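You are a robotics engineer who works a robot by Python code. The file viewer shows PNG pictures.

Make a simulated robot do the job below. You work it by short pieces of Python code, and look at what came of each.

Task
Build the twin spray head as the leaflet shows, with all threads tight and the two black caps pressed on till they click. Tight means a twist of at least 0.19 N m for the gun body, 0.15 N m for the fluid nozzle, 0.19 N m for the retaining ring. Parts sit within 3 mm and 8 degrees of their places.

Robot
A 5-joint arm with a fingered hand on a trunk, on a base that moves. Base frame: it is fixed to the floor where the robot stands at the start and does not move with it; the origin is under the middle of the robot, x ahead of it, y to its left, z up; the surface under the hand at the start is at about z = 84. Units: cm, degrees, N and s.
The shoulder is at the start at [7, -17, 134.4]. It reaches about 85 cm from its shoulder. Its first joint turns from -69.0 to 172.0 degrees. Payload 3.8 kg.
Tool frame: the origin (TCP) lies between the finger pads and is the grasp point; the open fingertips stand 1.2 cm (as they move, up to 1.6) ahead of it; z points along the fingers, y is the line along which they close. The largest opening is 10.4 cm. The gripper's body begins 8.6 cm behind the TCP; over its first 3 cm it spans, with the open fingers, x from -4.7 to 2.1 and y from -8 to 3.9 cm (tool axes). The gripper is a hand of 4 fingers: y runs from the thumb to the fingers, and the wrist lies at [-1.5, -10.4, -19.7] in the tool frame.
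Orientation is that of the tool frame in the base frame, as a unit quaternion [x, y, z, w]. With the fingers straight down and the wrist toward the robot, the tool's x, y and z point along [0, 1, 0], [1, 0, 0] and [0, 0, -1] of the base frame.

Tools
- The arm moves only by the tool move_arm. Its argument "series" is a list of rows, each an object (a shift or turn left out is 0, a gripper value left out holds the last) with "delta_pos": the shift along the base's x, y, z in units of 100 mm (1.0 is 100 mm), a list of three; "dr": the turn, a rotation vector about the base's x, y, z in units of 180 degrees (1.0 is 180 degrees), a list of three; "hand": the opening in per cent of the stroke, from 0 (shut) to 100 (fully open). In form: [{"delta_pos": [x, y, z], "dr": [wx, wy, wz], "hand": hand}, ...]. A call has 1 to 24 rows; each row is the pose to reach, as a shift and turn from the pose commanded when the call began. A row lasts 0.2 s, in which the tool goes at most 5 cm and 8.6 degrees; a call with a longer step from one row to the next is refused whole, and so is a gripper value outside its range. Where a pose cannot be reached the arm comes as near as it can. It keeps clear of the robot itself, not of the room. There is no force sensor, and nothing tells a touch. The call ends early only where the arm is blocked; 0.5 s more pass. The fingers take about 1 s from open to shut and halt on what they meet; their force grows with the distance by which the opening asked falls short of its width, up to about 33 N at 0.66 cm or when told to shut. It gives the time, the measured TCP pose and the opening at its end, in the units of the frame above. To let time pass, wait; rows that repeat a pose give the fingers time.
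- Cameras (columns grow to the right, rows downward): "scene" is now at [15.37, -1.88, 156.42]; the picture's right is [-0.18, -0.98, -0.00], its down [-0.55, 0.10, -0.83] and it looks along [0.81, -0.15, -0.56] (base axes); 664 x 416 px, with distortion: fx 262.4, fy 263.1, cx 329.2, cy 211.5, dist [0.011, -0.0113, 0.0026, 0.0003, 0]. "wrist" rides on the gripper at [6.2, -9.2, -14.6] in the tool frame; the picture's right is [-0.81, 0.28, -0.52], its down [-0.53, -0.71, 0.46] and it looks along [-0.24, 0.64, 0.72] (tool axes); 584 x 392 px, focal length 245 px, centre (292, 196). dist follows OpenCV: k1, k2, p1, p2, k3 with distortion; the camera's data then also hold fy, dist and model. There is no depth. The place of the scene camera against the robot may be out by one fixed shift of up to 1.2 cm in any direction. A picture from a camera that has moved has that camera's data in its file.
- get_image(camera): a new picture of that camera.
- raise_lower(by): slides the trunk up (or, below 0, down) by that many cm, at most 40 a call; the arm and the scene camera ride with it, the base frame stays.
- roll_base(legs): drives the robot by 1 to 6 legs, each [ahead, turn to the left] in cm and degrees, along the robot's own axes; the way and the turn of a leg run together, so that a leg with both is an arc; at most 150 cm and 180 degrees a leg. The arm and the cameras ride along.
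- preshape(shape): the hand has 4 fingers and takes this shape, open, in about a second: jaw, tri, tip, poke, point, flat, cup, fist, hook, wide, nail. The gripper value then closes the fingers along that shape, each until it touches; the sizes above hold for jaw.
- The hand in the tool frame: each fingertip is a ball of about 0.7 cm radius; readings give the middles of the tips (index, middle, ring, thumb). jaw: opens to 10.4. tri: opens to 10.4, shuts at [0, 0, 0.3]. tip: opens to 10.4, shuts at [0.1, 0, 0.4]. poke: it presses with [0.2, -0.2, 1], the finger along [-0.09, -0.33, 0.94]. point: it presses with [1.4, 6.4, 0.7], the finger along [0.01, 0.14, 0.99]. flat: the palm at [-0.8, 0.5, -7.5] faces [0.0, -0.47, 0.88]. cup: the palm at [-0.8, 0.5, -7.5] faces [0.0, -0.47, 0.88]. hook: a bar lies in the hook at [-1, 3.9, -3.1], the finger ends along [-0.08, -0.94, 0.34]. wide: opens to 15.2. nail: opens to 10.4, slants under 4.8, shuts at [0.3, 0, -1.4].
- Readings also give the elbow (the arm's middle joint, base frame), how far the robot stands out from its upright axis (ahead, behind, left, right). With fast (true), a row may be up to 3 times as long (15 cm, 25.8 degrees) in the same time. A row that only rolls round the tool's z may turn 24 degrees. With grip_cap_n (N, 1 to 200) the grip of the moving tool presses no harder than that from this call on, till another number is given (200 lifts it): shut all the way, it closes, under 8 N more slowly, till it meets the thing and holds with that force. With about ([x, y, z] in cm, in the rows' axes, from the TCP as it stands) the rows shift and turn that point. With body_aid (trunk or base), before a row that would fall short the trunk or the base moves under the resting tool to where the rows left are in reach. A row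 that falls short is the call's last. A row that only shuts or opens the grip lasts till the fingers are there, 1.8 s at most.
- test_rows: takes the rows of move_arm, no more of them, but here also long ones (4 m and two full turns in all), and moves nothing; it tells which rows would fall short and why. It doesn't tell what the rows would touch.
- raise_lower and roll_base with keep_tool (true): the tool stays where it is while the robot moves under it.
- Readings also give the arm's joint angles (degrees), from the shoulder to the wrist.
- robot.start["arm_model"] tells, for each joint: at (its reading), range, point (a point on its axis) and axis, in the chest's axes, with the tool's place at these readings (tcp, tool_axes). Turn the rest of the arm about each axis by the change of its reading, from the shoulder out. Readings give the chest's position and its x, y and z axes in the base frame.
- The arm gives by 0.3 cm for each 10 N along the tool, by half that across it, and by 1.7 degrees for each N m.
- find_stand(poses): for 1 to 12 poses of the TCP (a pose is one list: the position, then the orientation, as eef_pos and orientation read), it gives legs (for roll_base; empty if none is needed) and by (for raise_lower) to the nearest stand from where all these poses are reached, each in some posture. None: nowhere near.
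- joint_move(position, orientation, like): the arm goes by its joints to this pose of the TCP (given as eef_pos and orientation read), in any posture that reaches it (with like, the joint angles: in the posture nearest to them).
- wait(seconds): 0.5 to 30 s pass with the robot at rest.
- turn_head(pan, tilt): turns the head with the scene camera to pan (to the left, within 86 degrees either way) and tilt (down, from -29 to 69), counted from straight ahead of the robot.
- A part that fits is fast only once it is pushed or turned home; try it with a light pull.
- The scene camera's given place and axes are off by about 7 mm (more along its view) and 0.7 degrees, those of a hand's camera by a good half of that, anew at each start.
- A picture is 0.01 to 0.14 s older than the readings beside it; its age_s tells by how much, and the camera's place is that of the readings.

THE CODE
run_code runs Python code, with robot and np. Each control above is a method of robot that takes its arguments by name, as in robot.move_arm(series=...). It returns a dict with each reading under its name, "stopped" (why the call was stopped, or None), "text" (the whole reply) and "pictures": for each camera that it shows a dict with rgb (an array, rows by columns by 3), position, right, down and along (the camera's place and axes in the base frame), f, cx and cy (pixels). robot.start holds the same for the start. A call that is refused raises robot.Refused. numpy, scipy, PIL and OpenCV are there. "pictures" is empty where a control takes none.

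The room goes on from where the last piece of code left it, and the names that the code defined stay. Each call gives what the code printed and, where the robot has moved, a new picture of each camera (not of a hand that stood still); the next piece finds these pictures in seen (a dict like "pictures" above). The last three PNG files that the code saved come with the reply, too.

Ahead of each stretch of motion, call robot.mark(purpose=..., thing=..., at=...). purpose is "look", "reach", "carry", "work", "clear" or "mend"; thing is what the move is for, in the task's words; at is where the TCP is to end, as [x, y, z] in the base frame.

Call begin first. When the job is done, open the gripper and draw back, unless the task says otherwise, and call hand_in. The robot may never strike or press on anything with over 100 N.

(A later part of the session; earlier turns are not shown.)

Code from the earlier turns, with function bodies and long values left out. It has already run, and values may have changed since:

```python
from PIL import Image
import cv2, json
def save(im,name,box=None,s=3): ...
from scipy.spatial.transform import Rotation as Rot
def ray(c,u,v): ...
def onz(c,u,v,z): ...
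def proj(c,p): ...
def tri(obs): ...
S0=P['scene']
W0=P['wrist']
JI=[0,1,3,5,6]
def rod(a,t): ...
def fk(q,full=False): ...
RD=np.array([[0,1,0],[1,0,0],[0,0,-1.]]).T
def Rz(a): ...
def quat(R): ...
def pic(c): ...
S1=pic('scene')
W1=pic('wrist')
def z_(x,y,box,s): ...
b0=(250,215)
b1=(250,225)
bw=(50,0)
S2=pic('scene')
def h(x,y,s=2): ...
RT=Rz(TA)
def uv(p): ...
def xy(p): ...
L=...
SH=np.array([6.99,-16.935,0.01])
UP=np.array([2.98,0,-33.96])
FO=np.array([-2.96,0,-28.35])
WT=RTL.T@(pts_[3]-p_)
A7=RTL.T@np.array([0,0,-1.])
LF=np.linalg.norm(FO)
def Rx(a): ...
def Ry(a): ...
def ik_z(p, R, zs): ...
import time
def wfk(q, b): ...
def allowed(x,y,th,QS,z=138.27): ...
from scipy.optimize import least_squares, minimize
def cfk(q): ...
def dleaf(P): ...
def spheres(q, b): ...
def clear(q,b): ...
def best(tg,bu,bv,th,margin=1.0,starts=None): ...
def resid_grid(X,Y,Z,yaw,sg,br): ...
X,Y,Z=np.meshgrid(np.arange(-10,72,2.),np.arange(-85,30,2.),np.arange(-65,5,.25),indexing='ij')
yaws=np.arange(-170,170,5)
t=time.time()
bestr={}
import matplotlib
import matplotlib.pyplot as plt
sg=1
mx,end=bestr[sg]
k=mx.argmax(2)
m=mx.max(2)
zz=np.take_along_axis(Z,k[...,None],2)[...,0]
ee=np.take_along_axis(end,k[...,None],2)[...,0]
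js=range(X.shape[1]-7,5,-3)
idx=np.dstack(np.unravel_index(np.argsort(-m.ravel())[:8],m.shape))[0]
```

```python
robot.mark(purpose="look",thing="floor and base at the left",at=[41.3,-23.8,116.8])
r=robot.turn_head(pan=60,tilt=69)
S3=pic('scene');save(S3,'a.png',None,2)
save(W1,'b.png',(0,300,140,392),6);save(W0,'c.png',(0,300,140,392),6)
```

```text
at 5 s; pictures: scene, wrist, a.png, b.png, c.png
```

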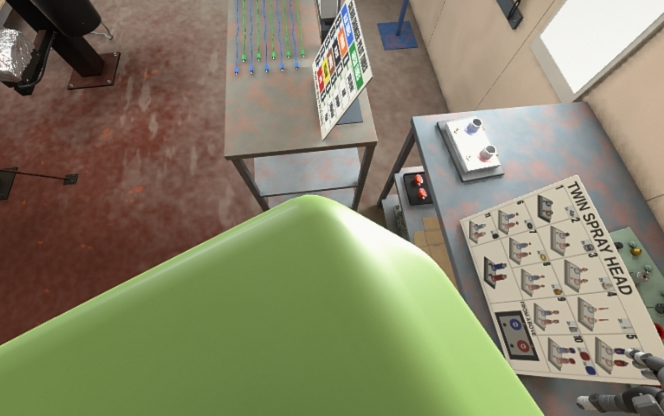

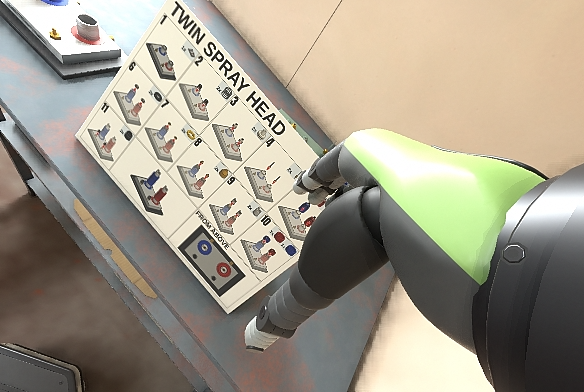

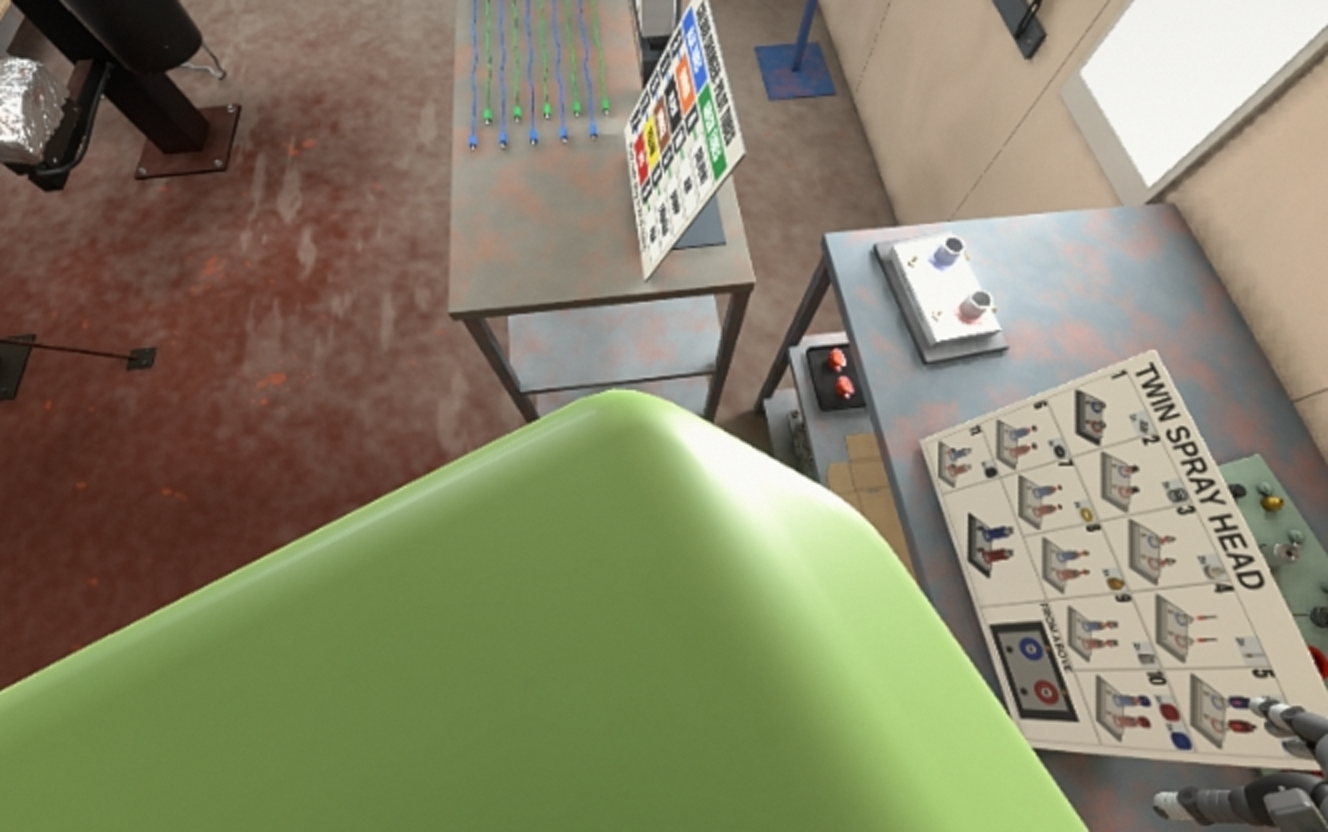

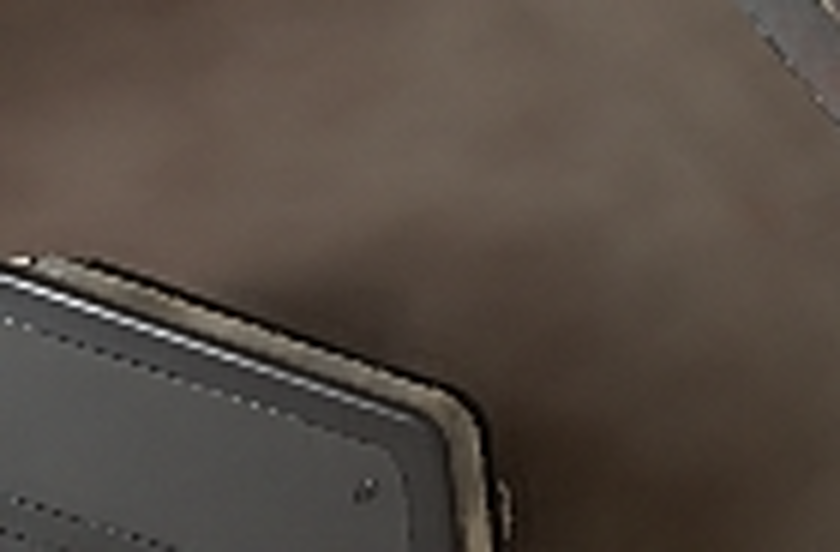

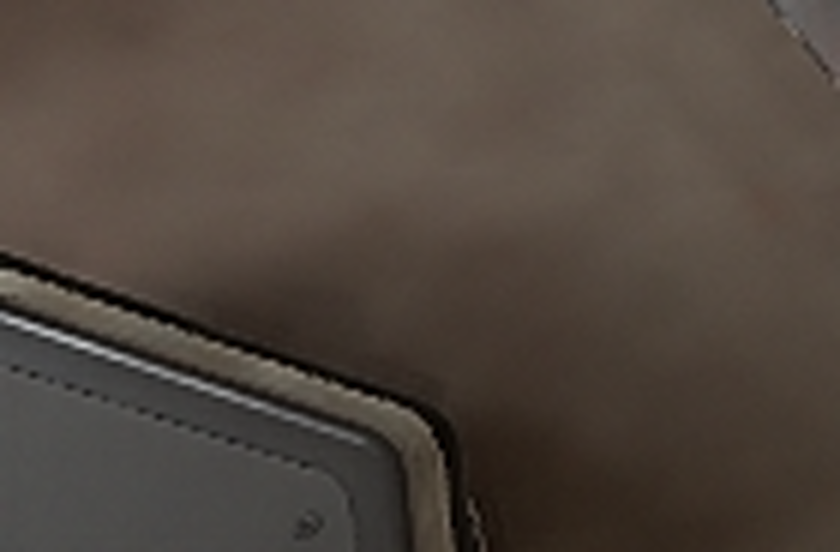

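```python
bb=(0,300)
print(tri([(W1,*z_(366,490,bb,6)),(W0,*z_(308,526,bb,6))]))
for z in (5,10,20,30):
    print(z,[onz(W1,*z_(x,y,bb,6),z)[:2] for x,y in [(80,258),(450,385),(485,420),(500,550)]],[onz(W0,*z_(x,y,bb,6),z)[:2] for x,y in [(0,253),(420,400),(455,440),(475,550)]])
for n,(x,y,z) in dict(tFL=(823,234,84),tBL=(1170,204,84),legFL=(757,412,0),t2a=(755,281,84),t2b=(449,313,84),sh1=(790,348,48),sh2=(764,400,15),leafBL=(920,440,84),leafTL=(1155,350,112),leafBR=(1035,750,84)).items():
    p=onz(S3,*h(x,y),z);print(n,p,uv(p))
save(S3,'a.png',(360,90,520,260),7)
print(r['text'])
```

```text
(array([21.12, -9.2 , 22.09]), [array([0.1, 0.3]), array([-0.2, -0.3])])
5 [array([24.41, 11.32]), array([24.58, -8.09]), array([ 23.68, -10.79]), array([ 18.89, -15.53])] [array([24.5 , 10.81]), array([24.54, -8.48]), array([ 23.59, -11.  ]), array([ 20.11, -14.84])]
10 [array([24.71, 10.18]), array([24.87, -8.47]), array([ 24.02, -11.06]), array([ 19.41, -15.61])] [array([24.83,  9.55]), array([24.88, -8.89]), array([ 23.96, -11.29]), array([ 20.64, -14.96])]
20 [array([25.32,  7.89]), array([25.46, -9.22]), array([ 24.68, -11.6 ]), array([ 20.45, -15.78])] [array([25.5 ,  7.02]), array([25.54, -9.69]), array([ 24.71, -11.87]), array([ 21.7 , -15.21])]
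30 [array([25.92,  5.6 ]), array([26.05, -9.98]), array([ 25.34, -12.14]), array([ 21.49, -15.94])] [array([26.17,  4.5 ]), array([ 26.21, -10.5 ]), array([ 25.47, -12.46]), array([ 22.76, -15.45])]
tFL [70.94 50.82 84.  ] [45.43 74.51 84.  ]
tBL [135.56  22.59  84.  ] [115.93  73.8   84.  ]
legFL [71.3  47.96  0.  ] [46.87 72.02  0.  ]
t2a [53.54 48.33 84.  ] [30.38 65.42 84.  ]
t2b [ 1.85 70.25 84.  ] [-25.76  65.38  84.  ]
sh1 [69.99 45.99 48.  ] [46.44 69.7  48.  ]
sh2 [69.72 46.37 15.  ] [46.04 69.94 15.  ]
leafBL [59.47  8.94 84.  ] [51.24 31.48 84.  ]
leafTL [ 72.42   2.76 112.  ] [ 65.57  30.85 112.  ]
leafBR [ 44.09 -32.46  84.  ] [ 53.27 -12.64  84.  ]
time_s: 5.0
eef_pos: [41.3, -23.73, 116.81]
orientation: [0.708, 0.707, 0.0, 0.0]
opening: 10.36
shape: jaw
fingertips: [[0.6, 5.81, 0.37], [-1.11, 5.81, 0.42], [-2.84, 5.89, 0.05], [0.01, -5.89, 0.22]]
joint angles: [-52.9, 145.2, 0.0, 139.1, 0.0, -49.0, 145.2]
elbow: [30.84, -36.39, 163.08]
trunk travel left (down, up): [-93.6, 0.4]
robot x, y, heading: [-0.1, -0.29, 0.1]
stands out: [48.9, 27.2, 30.9, 43.9]
chest position: [0.06, 0.04, 148.27]
chest axes: [[1.0, 0.0, -0.0001], [0.0, 1.0, 0.0002], [0.0001, -0.0002, 1.0]]
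head pan, tilt: [60.0, 68.8]
at 5 s; pictures: a.png
```

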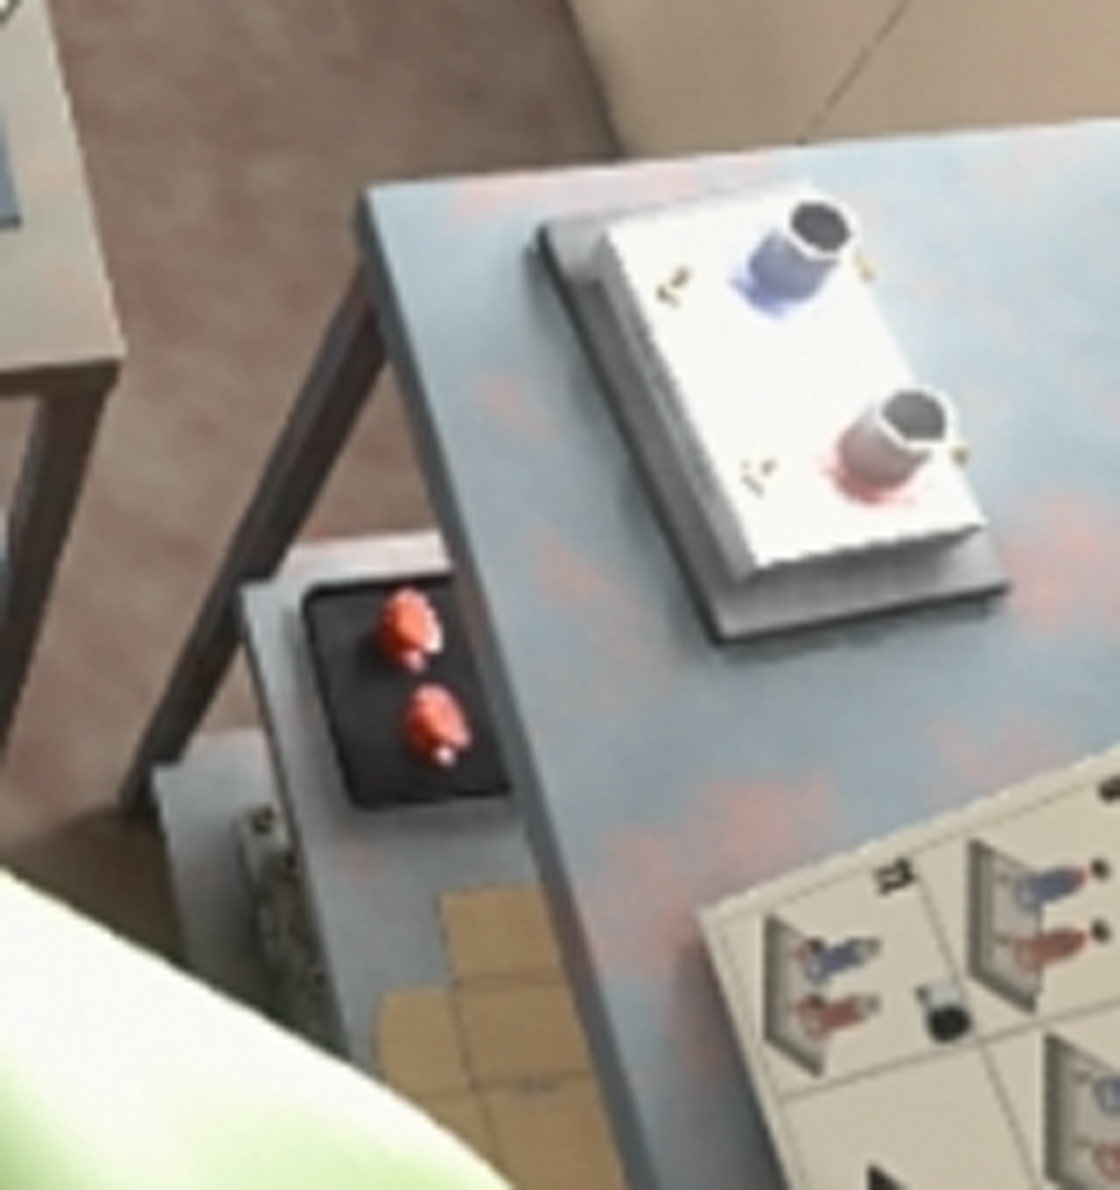

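```python
sift=cv2.SIFT_create(nfeatures=6000,contrastThreshold=0.015)
def feats(c,s=2):
    if 'kp' in c: return
    g=cv2.cvtColor(np.ascontiguousarray(c['rgb']),cv2.COLOR_RGB2GRAY);g=cv2.resize(g,None,fx=s,fy=s,interpolation=cv2.INTER_CUBIC)
    k,d=sift.detectAndCompute(g,None)
    c['kp']=np.array([((p.pt[0]+.25)/s-.5,(p.pt[1]+.25)/s-.5) for p in k]);d=np.sqrt(d/d.sum(1,keepdims=True));c['des']=d.astype(np.float32)
def nrm(c,uvs):
    uvs=np.atleast_2d(np.array(uvs,float));fx=c['f'];fy=c.get('fy',fx)
    if 'dist' in c:
        K=np.array([[fx,0,c['cx']],[0,fy,c['cy']],[0,0,1]])
        return cv2.undistortPoints(uvs[:,None,:],K,np.array(c['dist'],float))[:,0]
    return np.c_[(uvs[:,0]-c['cx'])/fx,(uvs[:,1]-c['cy'])/fy]
def camR(c): return Rot.from_matrix(np.array([c['right'],c['down'],c['along']]).T).as_matrix()
# rectify the leaflet's plane from each picture
def rect(c,O,ex,ey,w,hh,s):
    gx,gy=np.meshgrid((np.arange(int(w*s))+.5)/s,(np.arange(int(hh*s))+.5)/s)
    Pw=O+gx.reshape(-1,1)*ex+gy.reshape(-1,1)*ey
    m=proj(c,Pw).astype(np.float32)
    return cv2.remap(np.ascontiguousarray(c['rgb']),m[:,0].reshape(gx.shape),m[:,1].reshape(gx.shape),cv2.INTER_CUBIC)
O=xy([66.3,33.5,113.8]);ex=xy([0,-1,0]);ey=xy([-14.3,0,-28]);ey/=np.linalg.norm(ey)
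ims=[rect(c,O,ex,ey,48,37,14) for c in (S0,S1,S2,S3,W0,W1)]
Image.fromarray(np.vstack([np.hstack(ims[:3]),np.hstack(ims[3:])])).save('a.png')
```

```text
at 5 s; pictures: none, as the robot has not moved
```

View /workdir/runs/start0/a.png

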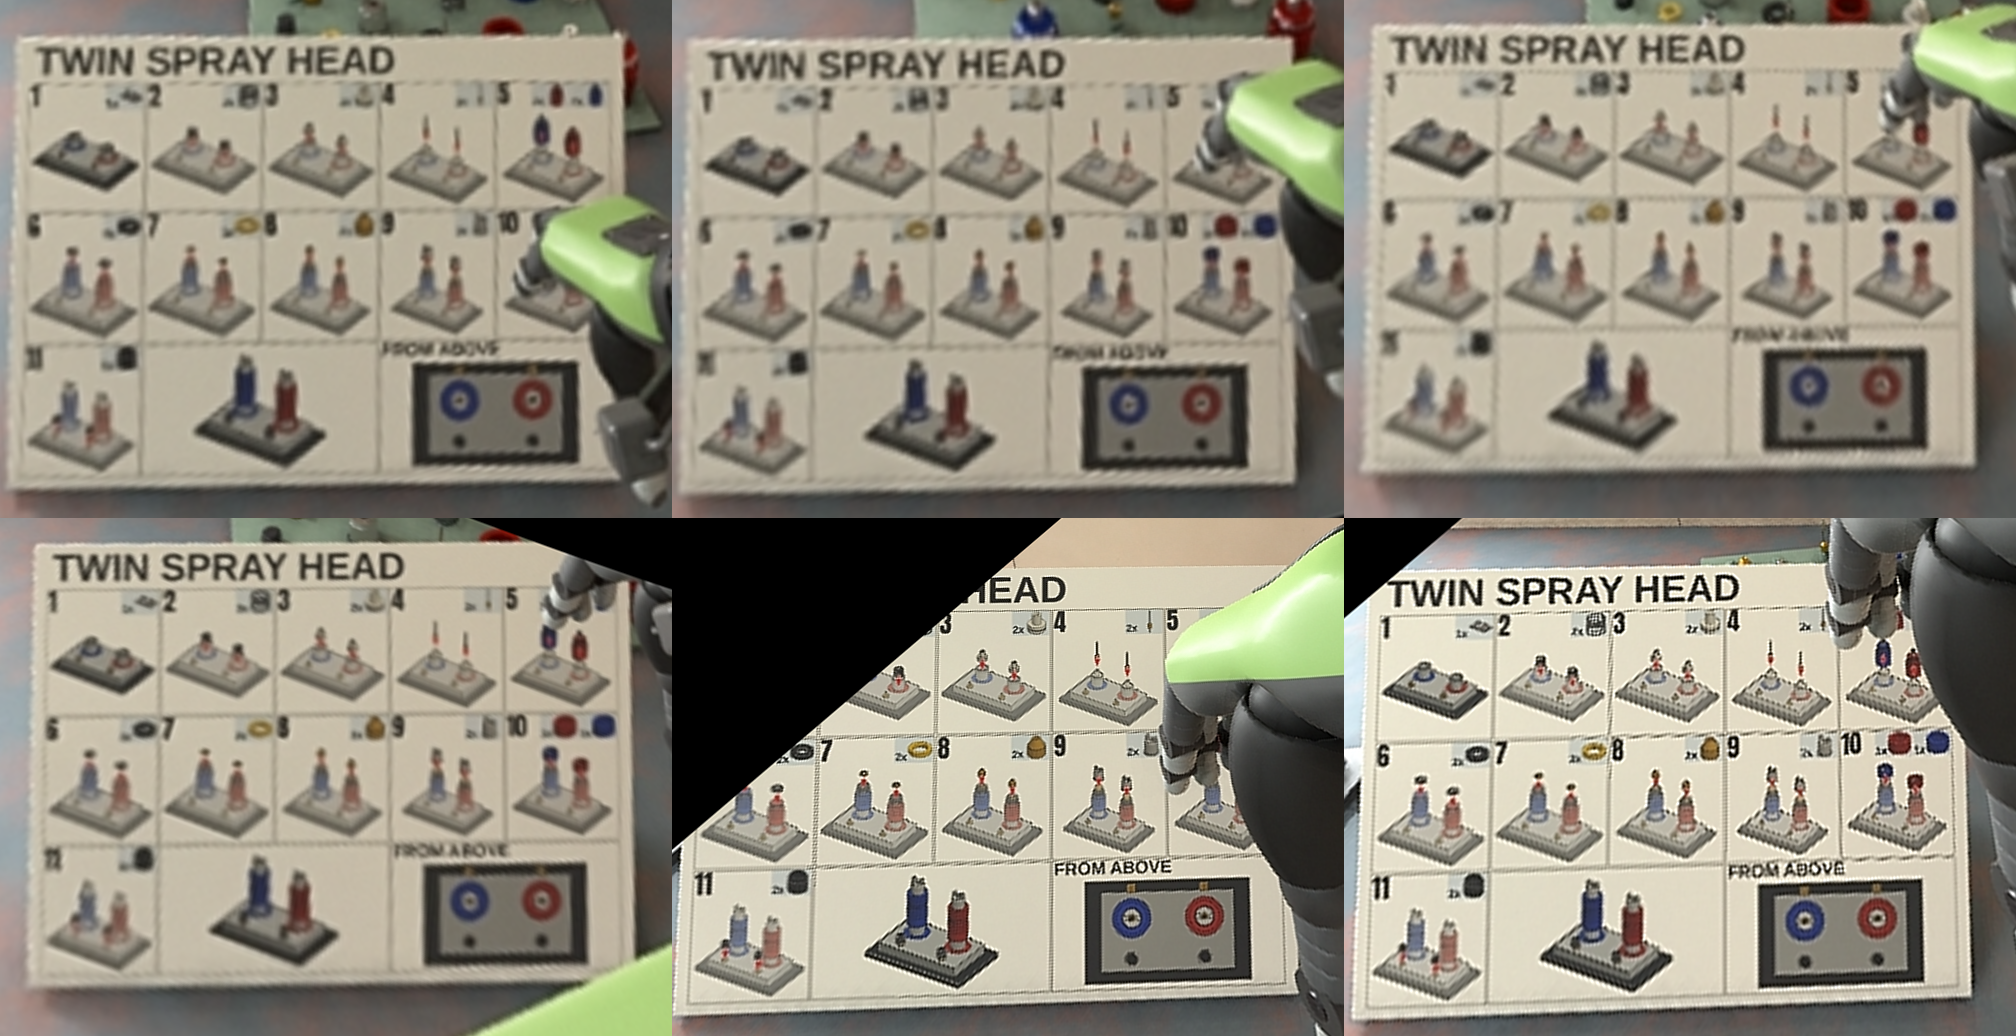

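```python
import scipy.sparse as sp
CAL=dict(wrist=np.zeros(6),scene=np.zeros(9))
def tag(c,kind,heading=0.):
    if 'raw' not in c: c['raw']=(np.array(c['position'],float),camR(c));c['kind']=kind;c['hd']=heading
    return applycal(c)
def campose(c,cal=None):
    x=(cal or CAL)[c['kind']];p,R=c['raw']
    p=p+R@x[:3]
    if c['kind']=='scene': p=p+Rz(c['hd'])@x[6:9]
    R=R@Rot.from_rotvec(np.radians(x[3:6])).as_matrix()
    if 'dp' in c: p=p+c['dp'][:3];R=Rot.from_rotvec(np.radians(c['dp'][3:])).as_matrix()@R
    return p,R
def applycal(c):
    p,R=campose(c);c['position']=p;c['right'],c['down'],c['along']=R.T;return c
for c in (S0,S1,S2,S3): tag(c,'scene')
for c in (W0,W1): tag(c,'wrist')
def gray(a): return cv2.cvtColor(a,cv2.COLOR_RGB2GRAY).astype(np.float32)
def subpix(m):
    _,v,_,(x,y)=cv2.minMaxLoc(m)
    if x<1 or y<1 or x>=m.shape[1]-1 or y>=m.shape[0]-1: return None
    f=lambda a,b,c:0.5*(a-c)/(a-2*b+c-1e-9)
    return v,x+f(m[y,x-1],m[y,x],m[y,x+1]),y+f(m[y-1,x],m[y,x],m[y+1,x])
def match_plane(c,ref,pts,PL,s,hw=22,sr=30,thr=0.8,blur=2.0):
    O,ex,ey,w,hh=PL;g=cv2.GaussianBlur(gray(rect(c,O,ex,ey,w,hh,s)),(0,0),blur);rf=cv2.GaussianBlur(ref,(0,0),blur)
    g=np.pad(g,sr+hw,mode='edge');out={}
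    for i,(x,y) in enumerate(pts):
        T=rf[y-hw:y+hw+1,x-hw:x+hw+1];m=cv2.matchTemplate(g[y:y+2*(sr+hw)+1,x:x+2*(sr+hw)+1],T,cv2.TM_CCOEFF_NORMED);r=subpix(m)
        if r and r[0]>thr:
            Pw=O+ex*(x+r[1]-sr+.5)/s+ey*(y+r[2]-sr+.5)/s;u=proj(c,Pw)
            if (Pw-c['position'])@c['along']>5 and 8<u[0]<c['rgb'].shape[1]-8 and 8<u[1]<c['rgb'].shape[0]-8: out[i]=u
    return out
PL=(O,ex,ey,48,37);LS=14
LREF=gray(rect(W1,*PL,LS))
mask=np.zeros(LREF.shape,np.uint8);mask[60:470,40:455]=1;mask[200:470,40:570]=1
LPTS=cv2.goodFeaturesToTrack(cv2.GaussianBlur(LREF,(0,0),2.5),90,0.02,22,mask=mask,blockSize=15)[:,0].astype(int)
VIEWS=[S0,S1,S2,S3,W0,W1]
for c in VIEWS: c['leaf']=match_plane(c,LREF,LPTS,PL,LS,thr=0.85);print(len(c['leaf']))
def pr(p,R,c,Pw):
    d=(Pw-p)@R;return d[:,:2]/d[:,2:]
def ba_leaf(VIEWS,PL,pts,s):
    O,ex,ey,_,_=PL;n=np.cross(ex,ey);N=len(pts);X0=(pts+.5)/s
    obs=[(c,np.array(list(c['leaf'].keys())),nrm(c,np.array(list(c['leaf'].values())))) for c in VIEWS if len(c.get('leaf',{}))>5]
    def PW(x):
        X=x[18:].reshape(N,2);return O+X[:,:1]*ex+X[:,1:]*ey+(x[15]+x[16]*(X[:,:1]-24)/20+x[17]*(X[:,1:]-18)/20)*n
    def f(x):
        cal=dict(wrist=x[:6],scene=x[6:15]);Pw=PW(x);r=[]
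        for c,i,u in obs:
            p,R=campose(c,cal);r.append(((pr(p,R,c,Pw[i])-u)*c['f']/0.3).ravel())
        return np.concatenate(r+[x[:6]/np.array([.3]*3+[.3]*3),x[6:15]/np.array([.5]*3+[.5]*3+[.5]*3),(x[18:]-X0.ravel())/5])
    o=least_squares(f,np.r_[CAL['wrist'],CAL['scene'],0,0,0,X0.ravel()],loss='soft_l1')
    cov=np.linalg.inv(o.jac.T@o.jac)
    return o.x,np.sqrt(np.diag(cov))[:18],PW(o.x),np.median(abs(o.fun))*.3
x,sd,Pw,e=ba_leaf(VIEWS,PL,LPTS,LS);print(x[:18],sd,e,sep='\n')
CAL['wrist']=x[:6];CAL['scene']=x[6:15]
for c in VIEWS: applycal(c)
n=np.linalg.svd(Pw-Pw.mean(0))[2][2];LN=(Pw.mean(0),n)
def onplane(c,u,v,pl):
    o,d=ray(c,u,v);return o+d*((pl[0]-o)@pl[1])/(d@pl[1])
for nm,c,u in (('TL',S0,z_(120,124,b0,6)),('TR',S0,z_(1135,278,b0,6)),('BL',S0,z_(58,782,b0,6)),('BL',W1,z_(100,540,bw,4)),('BR',S1,z_(965,1082,b1,6)),('TL',S3,h(1155,350))): print(nm,uv(onplane(c,*u,LN)))
```

```text
85
87
88
87
55
89
[ 0.   -0.02  0.08  0.08 -0.18  0.24 -0.16  0.37  1.95 -0.2   0.08 -0.73 -0.35  0.1  -0.26 -0.47  0.42 -1.06]
[0.24 0.24 0.28 0.08 0.04 0.04 0.07 0.07 0.03 0.04 0.05 0.02 0.27 0.24 0.26 0.29 0.05 0.04]
0.039209682242556804
TL [ 64.46  31.67 110.58]
TR [ 65.43 -10.72 110.48]
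BL [49.4  31.23 84.58]
BL [49.37 31.25 84.54]
BR [ 50.42 -11.02  84.58]
TL [ 64.47  31.39 110.6 ]
at 5 s; pictures: none, as the robot has not moved
```

```python
for n,c,(x,y,z) in [('tFL',S2,(461,320,84)),('tFR',S2,(1066,672,84)),('tBL',S2,(659,131,84)),('tBR',S2,(1158,335,84)),('legFL',S2,(548,481,0)),('legFR',S2,(858,680,0)),('t2a',S2,(440,398,84)),('t2b',S2,(160,690,84)),('wall',S2,(848,740,0)),('tFL',S3,(823,234,84)),('t2a',S3,(755,281,84)),('t2b',S3,(449,313,84)),('sh1',S3,(790,348,48)),('sh2',S3,(764,400,15)),('base',S2,(627,641,22)),('base',S2,(704,652,22))]:
    p=onz(c,*h(x,y),z);print(n,p,uv(p))
bb=(320,240)
for n,(x,y,z) in L.items():
    p=onz(S1,*z_(x,y,bb,11),z);print(n,uv(p))
print('matBL',tri([(S0,*z_(488,90,b0,6)),(S1,*z_(487,174,b1,6)),(W1,*z_(922,433,bw,4))]))
print('nozzle',tri([(S0,*z_(590,122,b0,6)),(S1,*z_(580,212,b1,6)),(W1,*z_(975,500,bw,4))]))
print('needle',tri([(S0,*z_(778,106,b0,6)),(S1,*z_(757,198,b1,6)),(W1,*z_(1101,603,bw,4))]))
bb=(130,215)
for r in (tri([(S1,*z_(565,547,bb,6)),(W1,*z_(150,74,(50,0),4)),(S0,*z_(678,220,(130,250),8)),(S3,*z_(913,414,(360,90),7))]),
tri([(S1,*z_(632,775,bb,6)),(W1,*z_(50,303,(50,0),4)),(S0,*z_(765,548,(130,250),8)),(S3,*z_(718,635,(360,90),7))]),
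tri([(S1,*z_(595,713,bb,6)),(W1,*z_(48,222,(50,0),4)),(S0,*z_(715,462,(130,250),8))])): print(uv(r[0]),r[1])
# table top orthophotos
ims=[rect(c,xy([120,80,84]),xy([0,-1,0]),xy([-1,0,0]),125,85,7) for c in (S1,S2,S3,W1)]
Image.fromarray(np.vstack([np.hstack(ims[:2]),np.hstack(ims[2:])])).save('a.png')
```

```text
tFL [68.68 49.9  84.  ] [43.7  72.79 84.  ]
tFR [ 26.47 -53.44  84.  ] [ 45.26 -38.83  84.  ]
tBL [132.62  23.36  84.  ] [112.93  73.36  84.  ]
tBR [ 90.39 -80.98  84.  ] [114.86 -39.19  84.  ]
legFL [69.28 48.52  0.  ] [44.79 71.75  0.  ]
legFR [ 28.25 -53.36   0.  ] [ 46.86 -38.07   0.  ]
t2a [51.63 47.38 84.  ] [29.  63.8 84. ]
t2b [ 1.61 67.55 84.  ] [-24.93  62.8   84.  ]
wall [ 13.2  -50.83   0.  ] [ 32.02 -41.62   0.  ]
tFL [68.65 50.26 84.  ] [43.53 73.1  84.  ]
t2a [51.74 47.63 84.  ] [28.99 64.07 84.  ]
t2b [ 1.31 68.12 84.  ] [-25.43  63.21  84.  ]
sh1 [68.44 45.71 48.  ] [45.12 68.83 48.  ]
sh2 [68.54 46.05 15.  ] [45.07 69.18 15.  ]
base [24.28 10.9  22.  ] [18.09 19.53 22.  ]
base [25.34 -8.38 22.  ] [26.59  2.2  22.  ]
peg1 [100.06  17.69  85.  ]
nozzle [99.82 15.61 85.5 ]
peg2 [101.43  10.53  85.  ]
needle1 [102.21   2.74  85.  ]
cap1 [104.67  -1.11  85.5 ]
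cap2 [94.43 18.01 85.5 ]
washer [93.61 12.97 84.5 ]
aircap [95.32  8.26 85.3 ]
spring [99.21 -0.67 85.5 ]
oring [93.41  1.6  84.7 ]
needle2 [88.25  0.43 85.  ]
ringB [102.06  -9.17  85.7 ]
ringR [92.66 -5.96 85.7 ]
piston1 [101.74 -15.35  85.  ]
piston2 [ 92.92 -13.18  85.  ]
bodyB [82.72  8.67 94.  ]
bodyR [ 84.12 -15.85  94.  ]
mBL [103.15  23.51  84.3 ]
mBR [109.6  -16.27  84.3 ]
matBL (array([104.2 , -18.61,  84.19]), [array([-0. ,  0.3]), array([-0.3,  0.1]), array([ 0.8, -0.2])])
nozzle (array([ 96.66, -24.32,  86.83]), [array([ 0.1, -0.1]), array([ 0.2, -0.2]), array([-0.5, -0. ])])
needle (array([ 96.13, -37.41,  86.7 ]), [array([0. , 0.5]), array([-0.2, -0.1]), array([ 0.5, -0.2])])
[63.04 52.2  90.63] [array([-0.1, -0.4]), array([-0.4,  0.2]), array([-0.1,  0.4]), array([0.4, 0.1])]
[54.33 44.48 84.75] [array([-0.9,  0.4]), array([0.7, 0. ]), array([-0.2,  0.1]), array([0.5, 0.5])]
[55.74 46.72 87.33] [array([-0.2,  0.6]), array([ 0.7, -0.3]), array([ 0.1, -0.2])]
at 5 s; pictures: a.png
```

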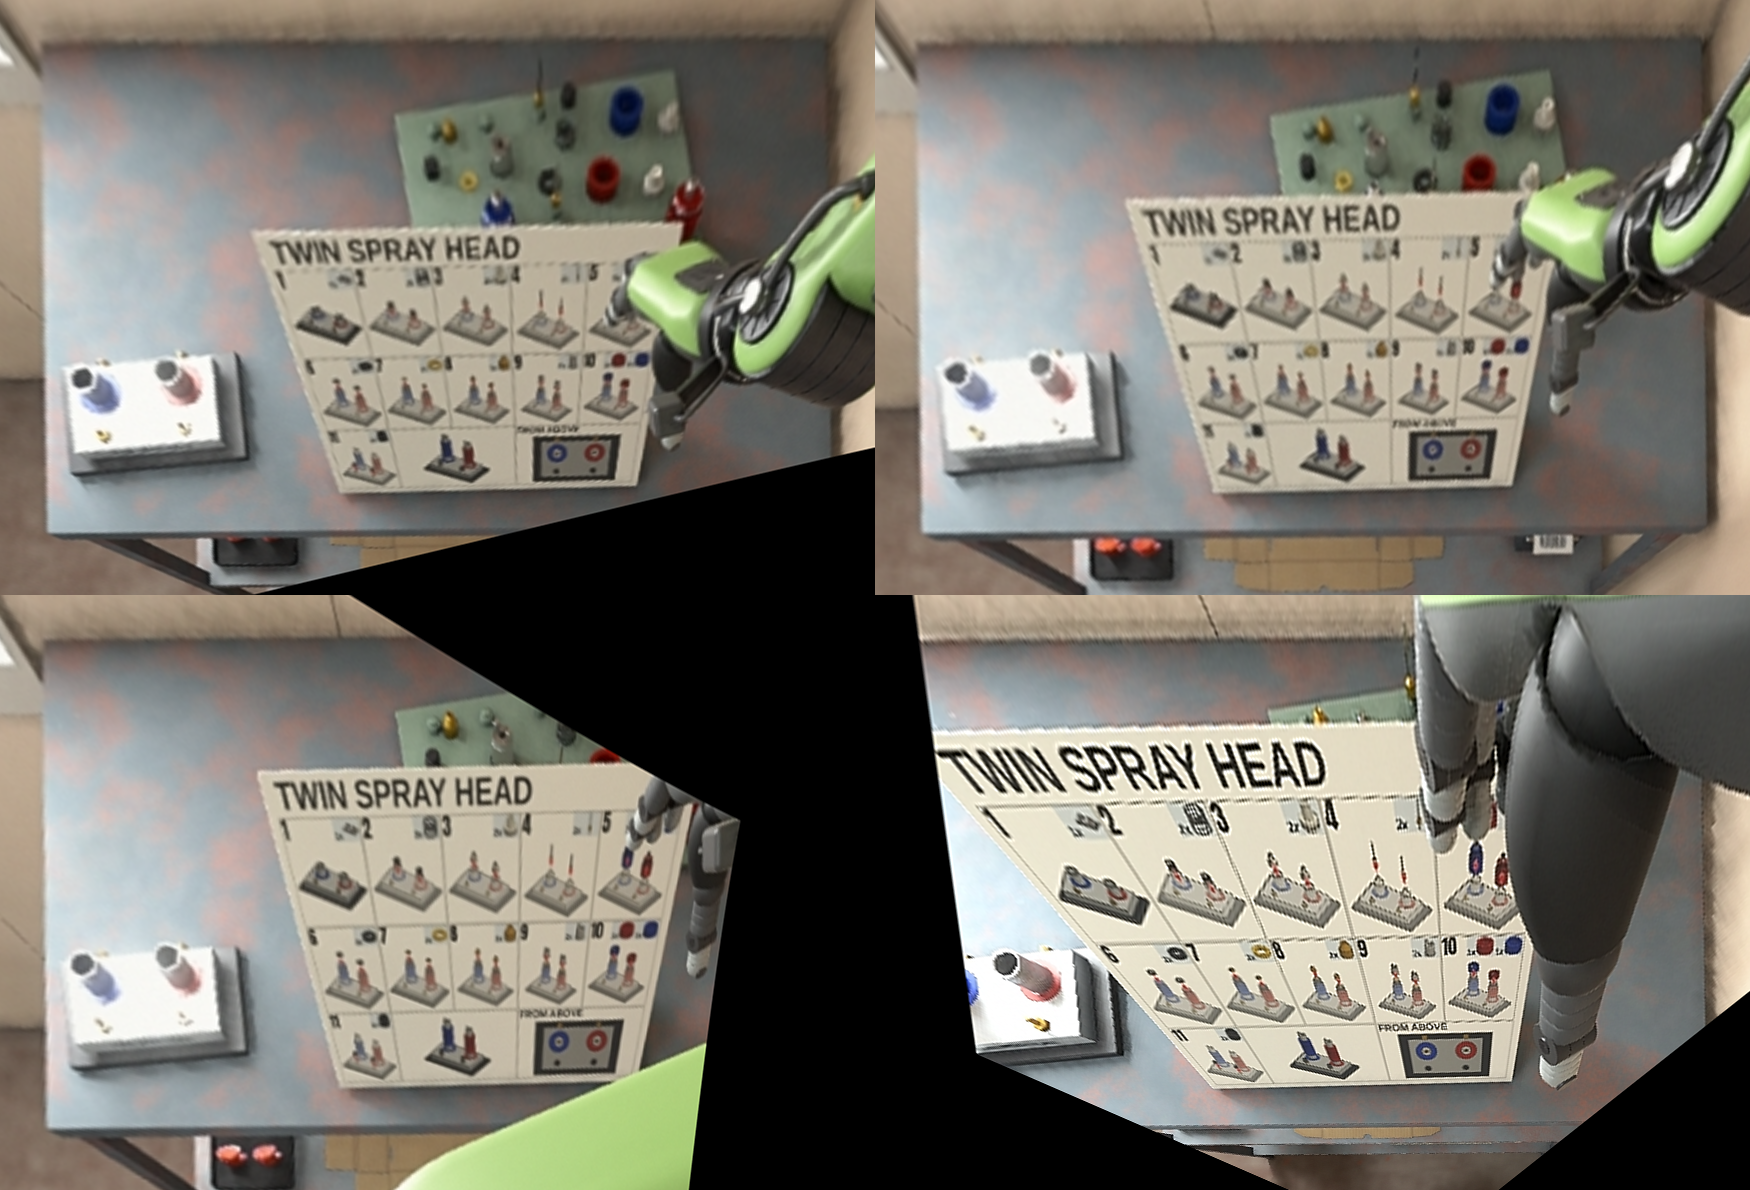

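View /workdir/runs/start0/a.png

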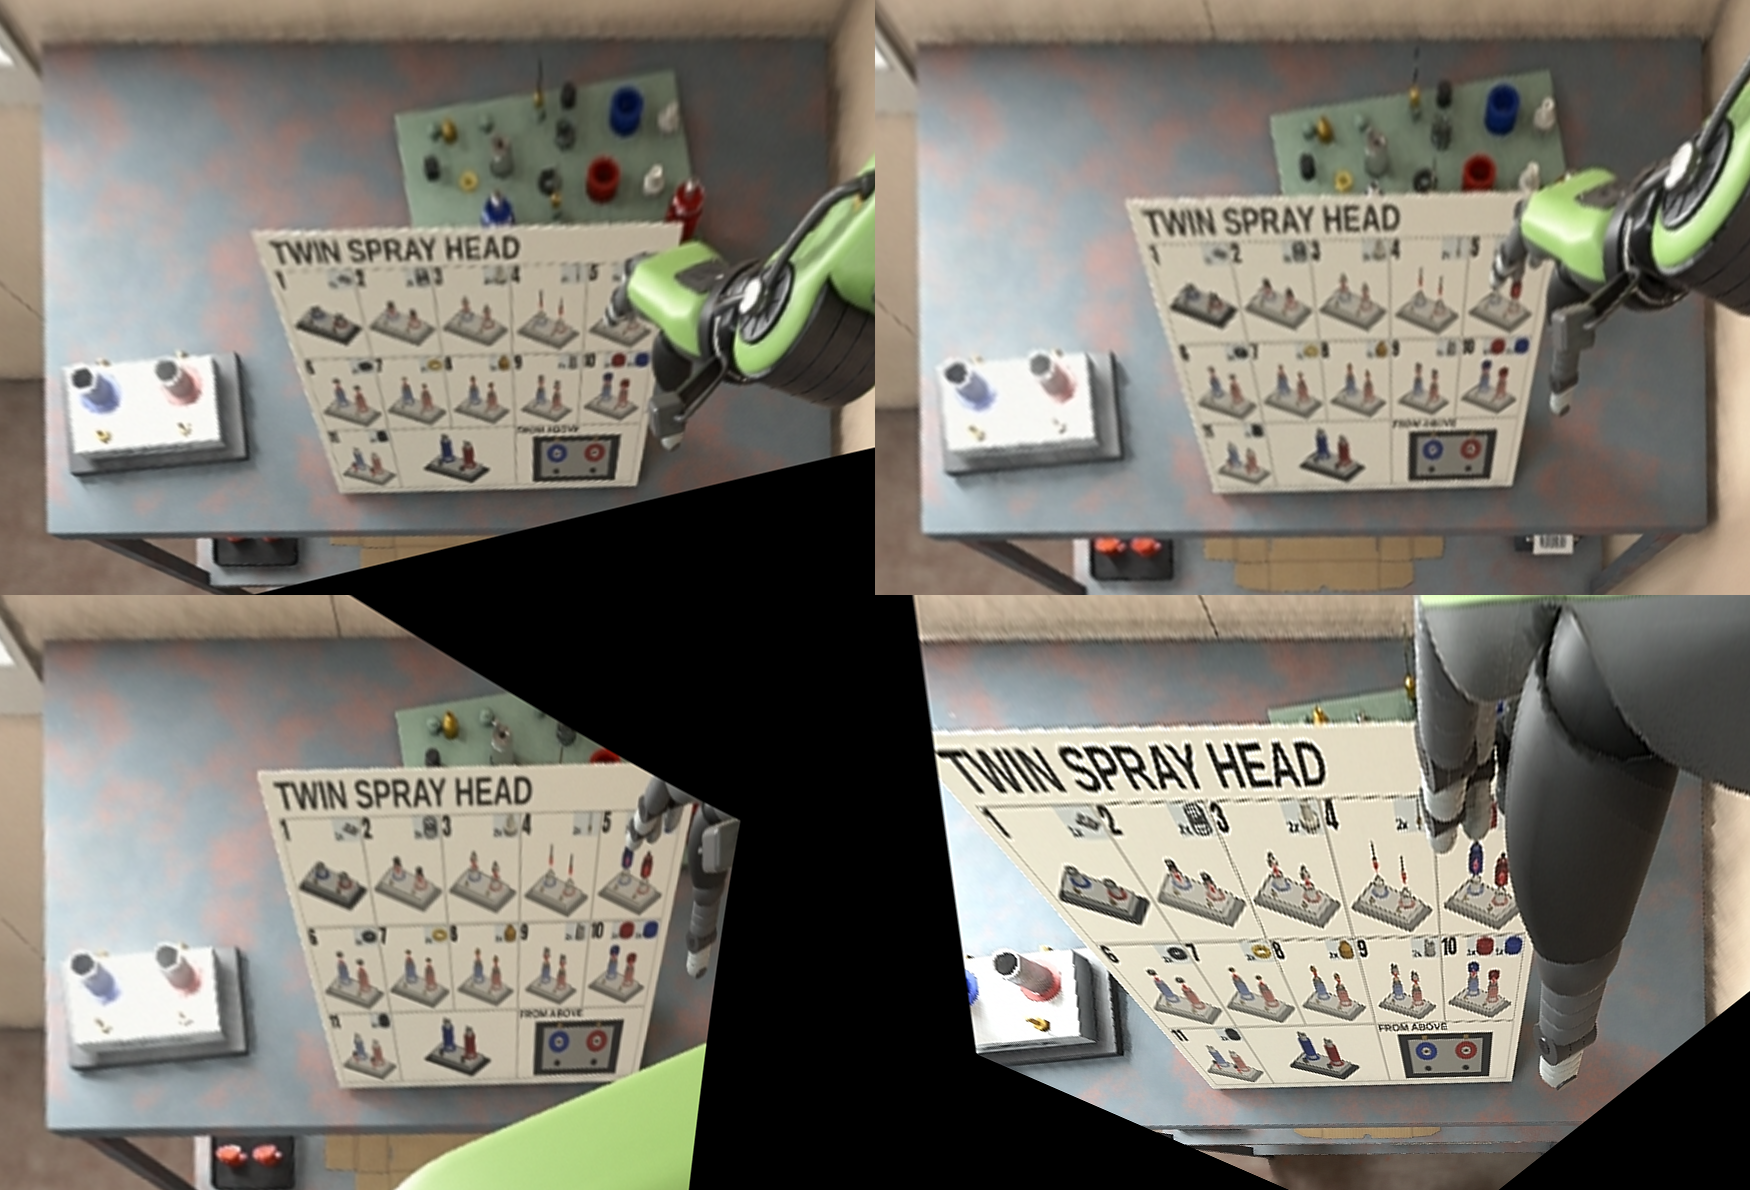

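```python
old=RT.copy()
A=onz(S2,*h(461,320),84);B=onz(S2,*h(1066,672),84);d=(A-B)[:2];TA=np.degrees(np.arctan2(d[1],d[0]))-90;RT=Rz(TA);print(TA,uv(A),uv(B))
cv_=lambda p: uv(old@np.array(p,float))
for p in ([64.46,31.6,110.55],[65.43,-10.72,110.5],[49.4,31.2,84.6],[50.42,-11,84.6],[45.1,69,15],[46.86,-38,0],[29,64,84],[32,-41.6,0],[63.04,52.2,90.6]): print(cv_(p))
LEAF=dict(b=np.array([50.,84.6]),t=np.array([65.1,110.6]),v0=-11.8,v1=30.8)
PARTS={n:uv(onz(S1,*z_(x,y,(320,240),11),z+.3)) for n,(x,y,z) in L.items()};print(PARTS)
for th,bu in ((90,14.0),(70,13.),(48,16)):
  for tg in ([104.3,-2.6,86],[101.3,-16.7,86],[101.6,-10.5,86],[101.8,1.3,87],[99,-2,86],[95,0,85]):
    bv=max(-11,tg[1]-(Rz(th)@SH)[1])
    r=best(np.array(tg),bu,bv,th,margin=0.5,starts=([-55,100,40,20,120,115],[-55,75,30,20,120,125]));print(th,round(bv),tg,None if r is None else (round(r[0],1),r[1].round(0),round(r[2])))
def draw_spheres(c,q,b,s=2):
    a=cv2.resize(np.ascontiguousarray(c['rgb']),None,fx=s,fy=s,interpolation=cv2.INTER_CUBIC)
    Pn,r,_,_=spheres(q,b)
    for p,ri in zip(Pn,r):
        p=xy(p);d=p-c['position'];D=np.linalg.norm(d);d/=D
        if d@c['along']<0.35: continue
        e1=np.cross(d,[0,0,1]);e1/=np.linalg.norm(e1);e2=np.cross(d,e1);t=np.linspace(0,6.283,30)[:,None]
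        Q=p+ri*(np.cos(t)*e1+np.sin(t)*e2)
        if (((Q-c['position'])/D)@c['along']).min()<0.3: continue
        cv2.polylines(a,[((proj(c,Q)+.5)*s).astype(np.int32)],True,(255,0,0),1)
    return a
Image.fromarray(draw_spheres(S2,[-53,145.2,139,-49,145.2],(0,0,-TA,148.27))).save('a.png')
```

```text
-22.219052549249255 [44.71 72.17 84.  ] [ 44.71 -39.46  84.  ]
[ 64.89  30.7  110.55]
[ 65.27 -11.63 110.5 ]
[49.83 30.51 84.6 ]
[ 50.26 -11.7   84.6 ]
[46.06 68.36 15.  ]
[ 46.33 -38.65   0.  ]
[29.89 63.59 84.  ]
[ 31.42 -42.04   0.  ]
[63.76 51.32 90.6 ]
{'peg1': array([100.  ,  16.25,  85.3 ]), 'nozzle': array([99.73, 14.18, 85.8 ]), 'peg2': array([101.26,   9.09,  85.3 ]), 'needle1': array([101.92,   1.33,  85.3 ]), 'cap1': array([104.32,  -2.54,  85.8 ]), 'cap2': array([94.39, 16.65, 85.8 ]), 'washer': array([93.5 , 11.64, 84.8 ]), 'aircap': array([95.14,  6.92, 85.6 ]), 'spring': array([98.89, -2.03, 85.8 ]), 'oring': array([93.15,  0.31, 85.  ]), 'needle2': array([87.98, -0.78, 85.3 ]), 'ringB': array([101.61, -10.54,  86.  ]), 'ringR': array([92.29, -7.21, 86.  ]), 'piston1': array([101.21, -16.69,  85.3 ]), 'piston2': array([ 92.45, -14.41,  85.3 ]), 'bodyB': array([82.57,  7.51, 94.3 ]), 'bodyR': array([ 83.62, -16.94,  94.3 ]), 'mBL': array([103.16,  22.01,  84.6 ]), 'mBR': array([109.03, -17.72,  84.6 ])}
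90 -10 [104.3, -2.6, 86] None
90 -11 [101.3, -16.7, 86] None
90 -11 [101.6, -10.5, 86] (np.float64(21.5), array([-63.,  73.,  37.,  -2., 123., 126.]), 22)
90 -6 [101.8, 1.3, 87] (np.float64(9.3), array([-63.,  77.,  32.,  12., 141., 124.]), 15)
90 -9 [99, -2, 86] (np.float64(1.9), array([-63.,  77.,  30.,  24., 135., 125.]), 23)
90 -7 [95, 0, 85] (np.float64(0.0), array([-57.,  71.,  34.,  23., 120., 129.]), 32)
70 -3 [104.3, -2.6, 86] None
70 -11 [101.3, -16.7, 86] (np.float64(2.0), array([-63.,  94.,  24.,  39., 134., 114.]), 23)
70 -11 [101.6, -10.5, 86] (np.float64(4.6), array([-63.,  98.,  35.,  26., 137., 116.]), 23)
70 1 [101.8, 1.3, 87] (np.float64(7.3), array([-63.,  97.,  40.,  17., 139., 119.]), 20)
70 -3 [99, -2, 86] (np.float64(0.7), array([-63.,  97.,  39.,  27., 132., 119.]), 28)
70 -1 [95, 0, 85] (np.float64(0.0), array([-58.,  91.,  47.,  24., 118., 123.]), 37)
48 4 [104.3, -2.6, 86] (np.float64(12.1), array([-63., 121.,  54.,   6., 148., 112.]), 14)
48 -11 [101.3, -16.7, 86] (np.float64(0.0), array([-57., 125.,  22.,  62., 131.,  96.]), 40)
48 -4 [101.6, -10.5, 86] (np.float64(0.0), array([-61., 121.,  42.,  35., 137., 109.]), 29)
48 7 [101.8, 1.3, 87] (np.float64(1.3), array([-63., 121.,  45.,  28., 141., 112.]), 24)
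48 4 [99, -2, 86] (np.float64(0.0), array([-63., 119.,  55.,  20., 138., 116.]), 25)
48 6 [95, 0, 85] (np.float64(0.0), array([-55., 112.,  62.,  23., 118., 116.]), 40)
at 5 s; pictures: a.png
```

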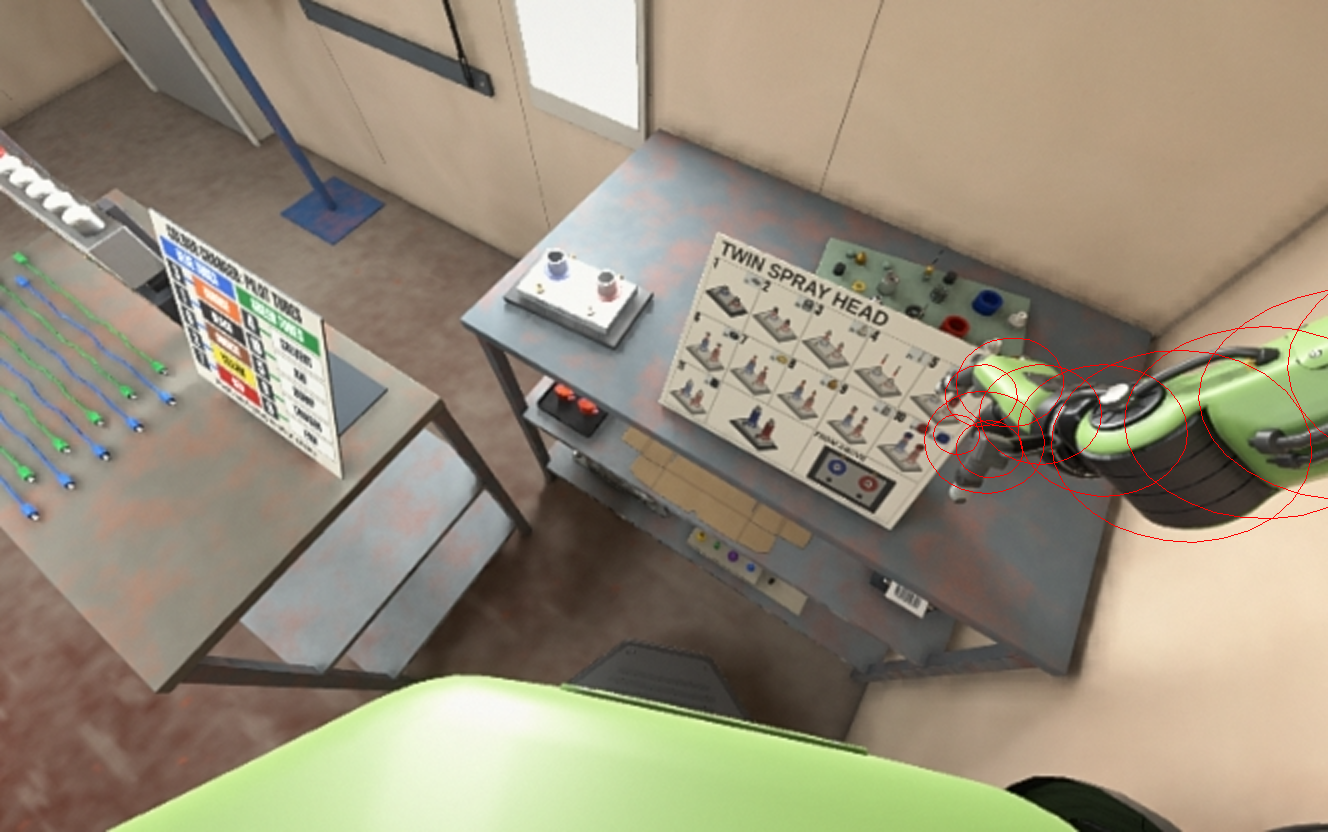

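```python
class St: pass
ST=St();LOG=[]
def upd(r):
    ST.r=r;ST.pw=np.array(r['eef_pos'],float);ST.Rw=Rot.from_quat(r['orientation']).as_matrix()
    ST.p=uv(ST.pw);ST.R=RT.T@ST.Rw;ST.q=np.array(r['joint angles'])[JI]
    ax=np.array(r['chest axes']);ST.hw=np.degrees(np.arctan2(ax[0,1]-ax[1,0],ax[0,0]+ax[1,1]));c=uv(r['chest position'])
    ST.b=np.array([c[0],c[1],ST.hw-TA,c[2]]);ST.tips=np.array(r['fingertips']);ST.op=r['opening'];LOG.append(r)
    return r
def yaw_of(R): return np.degrees(np.arctan2(R[1,1]+R[0,0]*0-R[0,0],R[0,1]+R[1,0]))
def show():
    r=ST.r;print('t',r['time_s'],'p',ST.p,'yaw %.1f'%yaw_of(ST.R),'z-axis',(ST.R[:,2]*57.3)[:2],'q',ST.q,'b',ST.b,'op',ST.op,'stop',r['stopped'])
def shot(kind):
    c=robot.get_image(camera=kind)['pictures'][kind];tag(c,kind,ST.hw);c['st']=dict(p=ST.pw.copy(),R=ST.Rw.copy(),tips=ST.tips.copy(),q=ST.q.copy(),b=ST.b.copy());return c
def mark(purpose,thing,p): robot.mark(purpose=purpose,thing=thing,at=[round(float(v),1) for v in xy(p)])
def tfk(q,b):
    p,R,_,_=cfk(q);Rb=Rz(b[2]);return Rb@p+np.array([b[0],b[1],b[3]]),Rb@R
qs=np.array([-53,145.2,139,-49,145.2])
for b in [(u*13/4,u*5.3/4,22.2,148.27) for u in range(5)]+[(13,5.3,a,148.27) for a in (30,40,50,60)]: print(np.array(b),clear(qs,b).min().round(1),tfk(qs,b)[0])
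mark('reach','spring',tfk(qs,(13,5.3,58,148.27))[0])
upd(robot.roll_base(legs=[[14,0],[0,36]]));show();print(ST.r['text'])
upd(robot.turn_head(pan=-45,tilt=55))
S4=shot('scene');W4=shot('wrist');save(S4,'a.png',None,2)
```

```text
[  0.     0.    22.2  148.27] 13.1 [ 47.18  -6.38 116.7 ]
[  3.25   1.32  22.2  148.27] 11.7 [ 50.43  -5.05 116.7 ]
[  6.5    2.65  22.2  148.27] 9.3 [ 53.68  -3.73 116.7 ]
[  9.75   3.97  22.2  148.27] 7.4 [ 56.93  -2.4  116.7 ]
[ 13.     5.3   22.2  148.27] 5.8 [ 60.18  -1.08 116.7 ]
[ 13.     5.3   30.   148.27] 5.6 [ 60.61   5.38 116.7 ]
[ 13.     5.3   40.   148.27] 6.0 [ 59.87  13.65 116.7 ]
[ 13.     5.3   50.   148.27] 7.2 [ 57.71  21.66 116.7 ]
[ 13.     5.3   60.   148.27] 9.5 [ 54.19  29.18 116.7 ]
t 8.2 p [ 54.68  27.36 116.82] yaw 57.9 z-axis [0.01 0.11] q [-52.9 144.9 139.1 -49.  144.9] b [ 12.54   5.07  57.96 148.39] op 10.37 stop None
time_s: 8.2
eef_pos: [60.96, 4.65, 116.82]
orientation: [0.457, 0.89, 0.001, 0.0]
opening: 10.37
shape: jaw
fingertips: [[0.6, 5.81, 0.37], [-1.11, 5.81, 0.42], [-2.84, 5.89, 0.05], [0.01, -5.89, 0.22]]
joint angles: [-52.9, 144.9, 0.0, 139.1, 0.0, -49.0, 144.9]
elbow: [59.91, -11.74, 162.73]
trunk travel left (down, up): [-93.6, 0.4]
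robot x, y, heading: [13.32, -0.05, 35.8]
stands out: [48.8, 27.2, 30.9, 44.0]
chest position: [13.53, -0.05, 148.39]
chest axes: [[0.8117, 0.5841, 0.0004], [-0.5841, 0.8117, 0.0005], [0.0, -0.0006, 1.0]]
head pan, tilt: [60.0, 68.8]
at 10 s; pictures: scene, wrist, a.png
```

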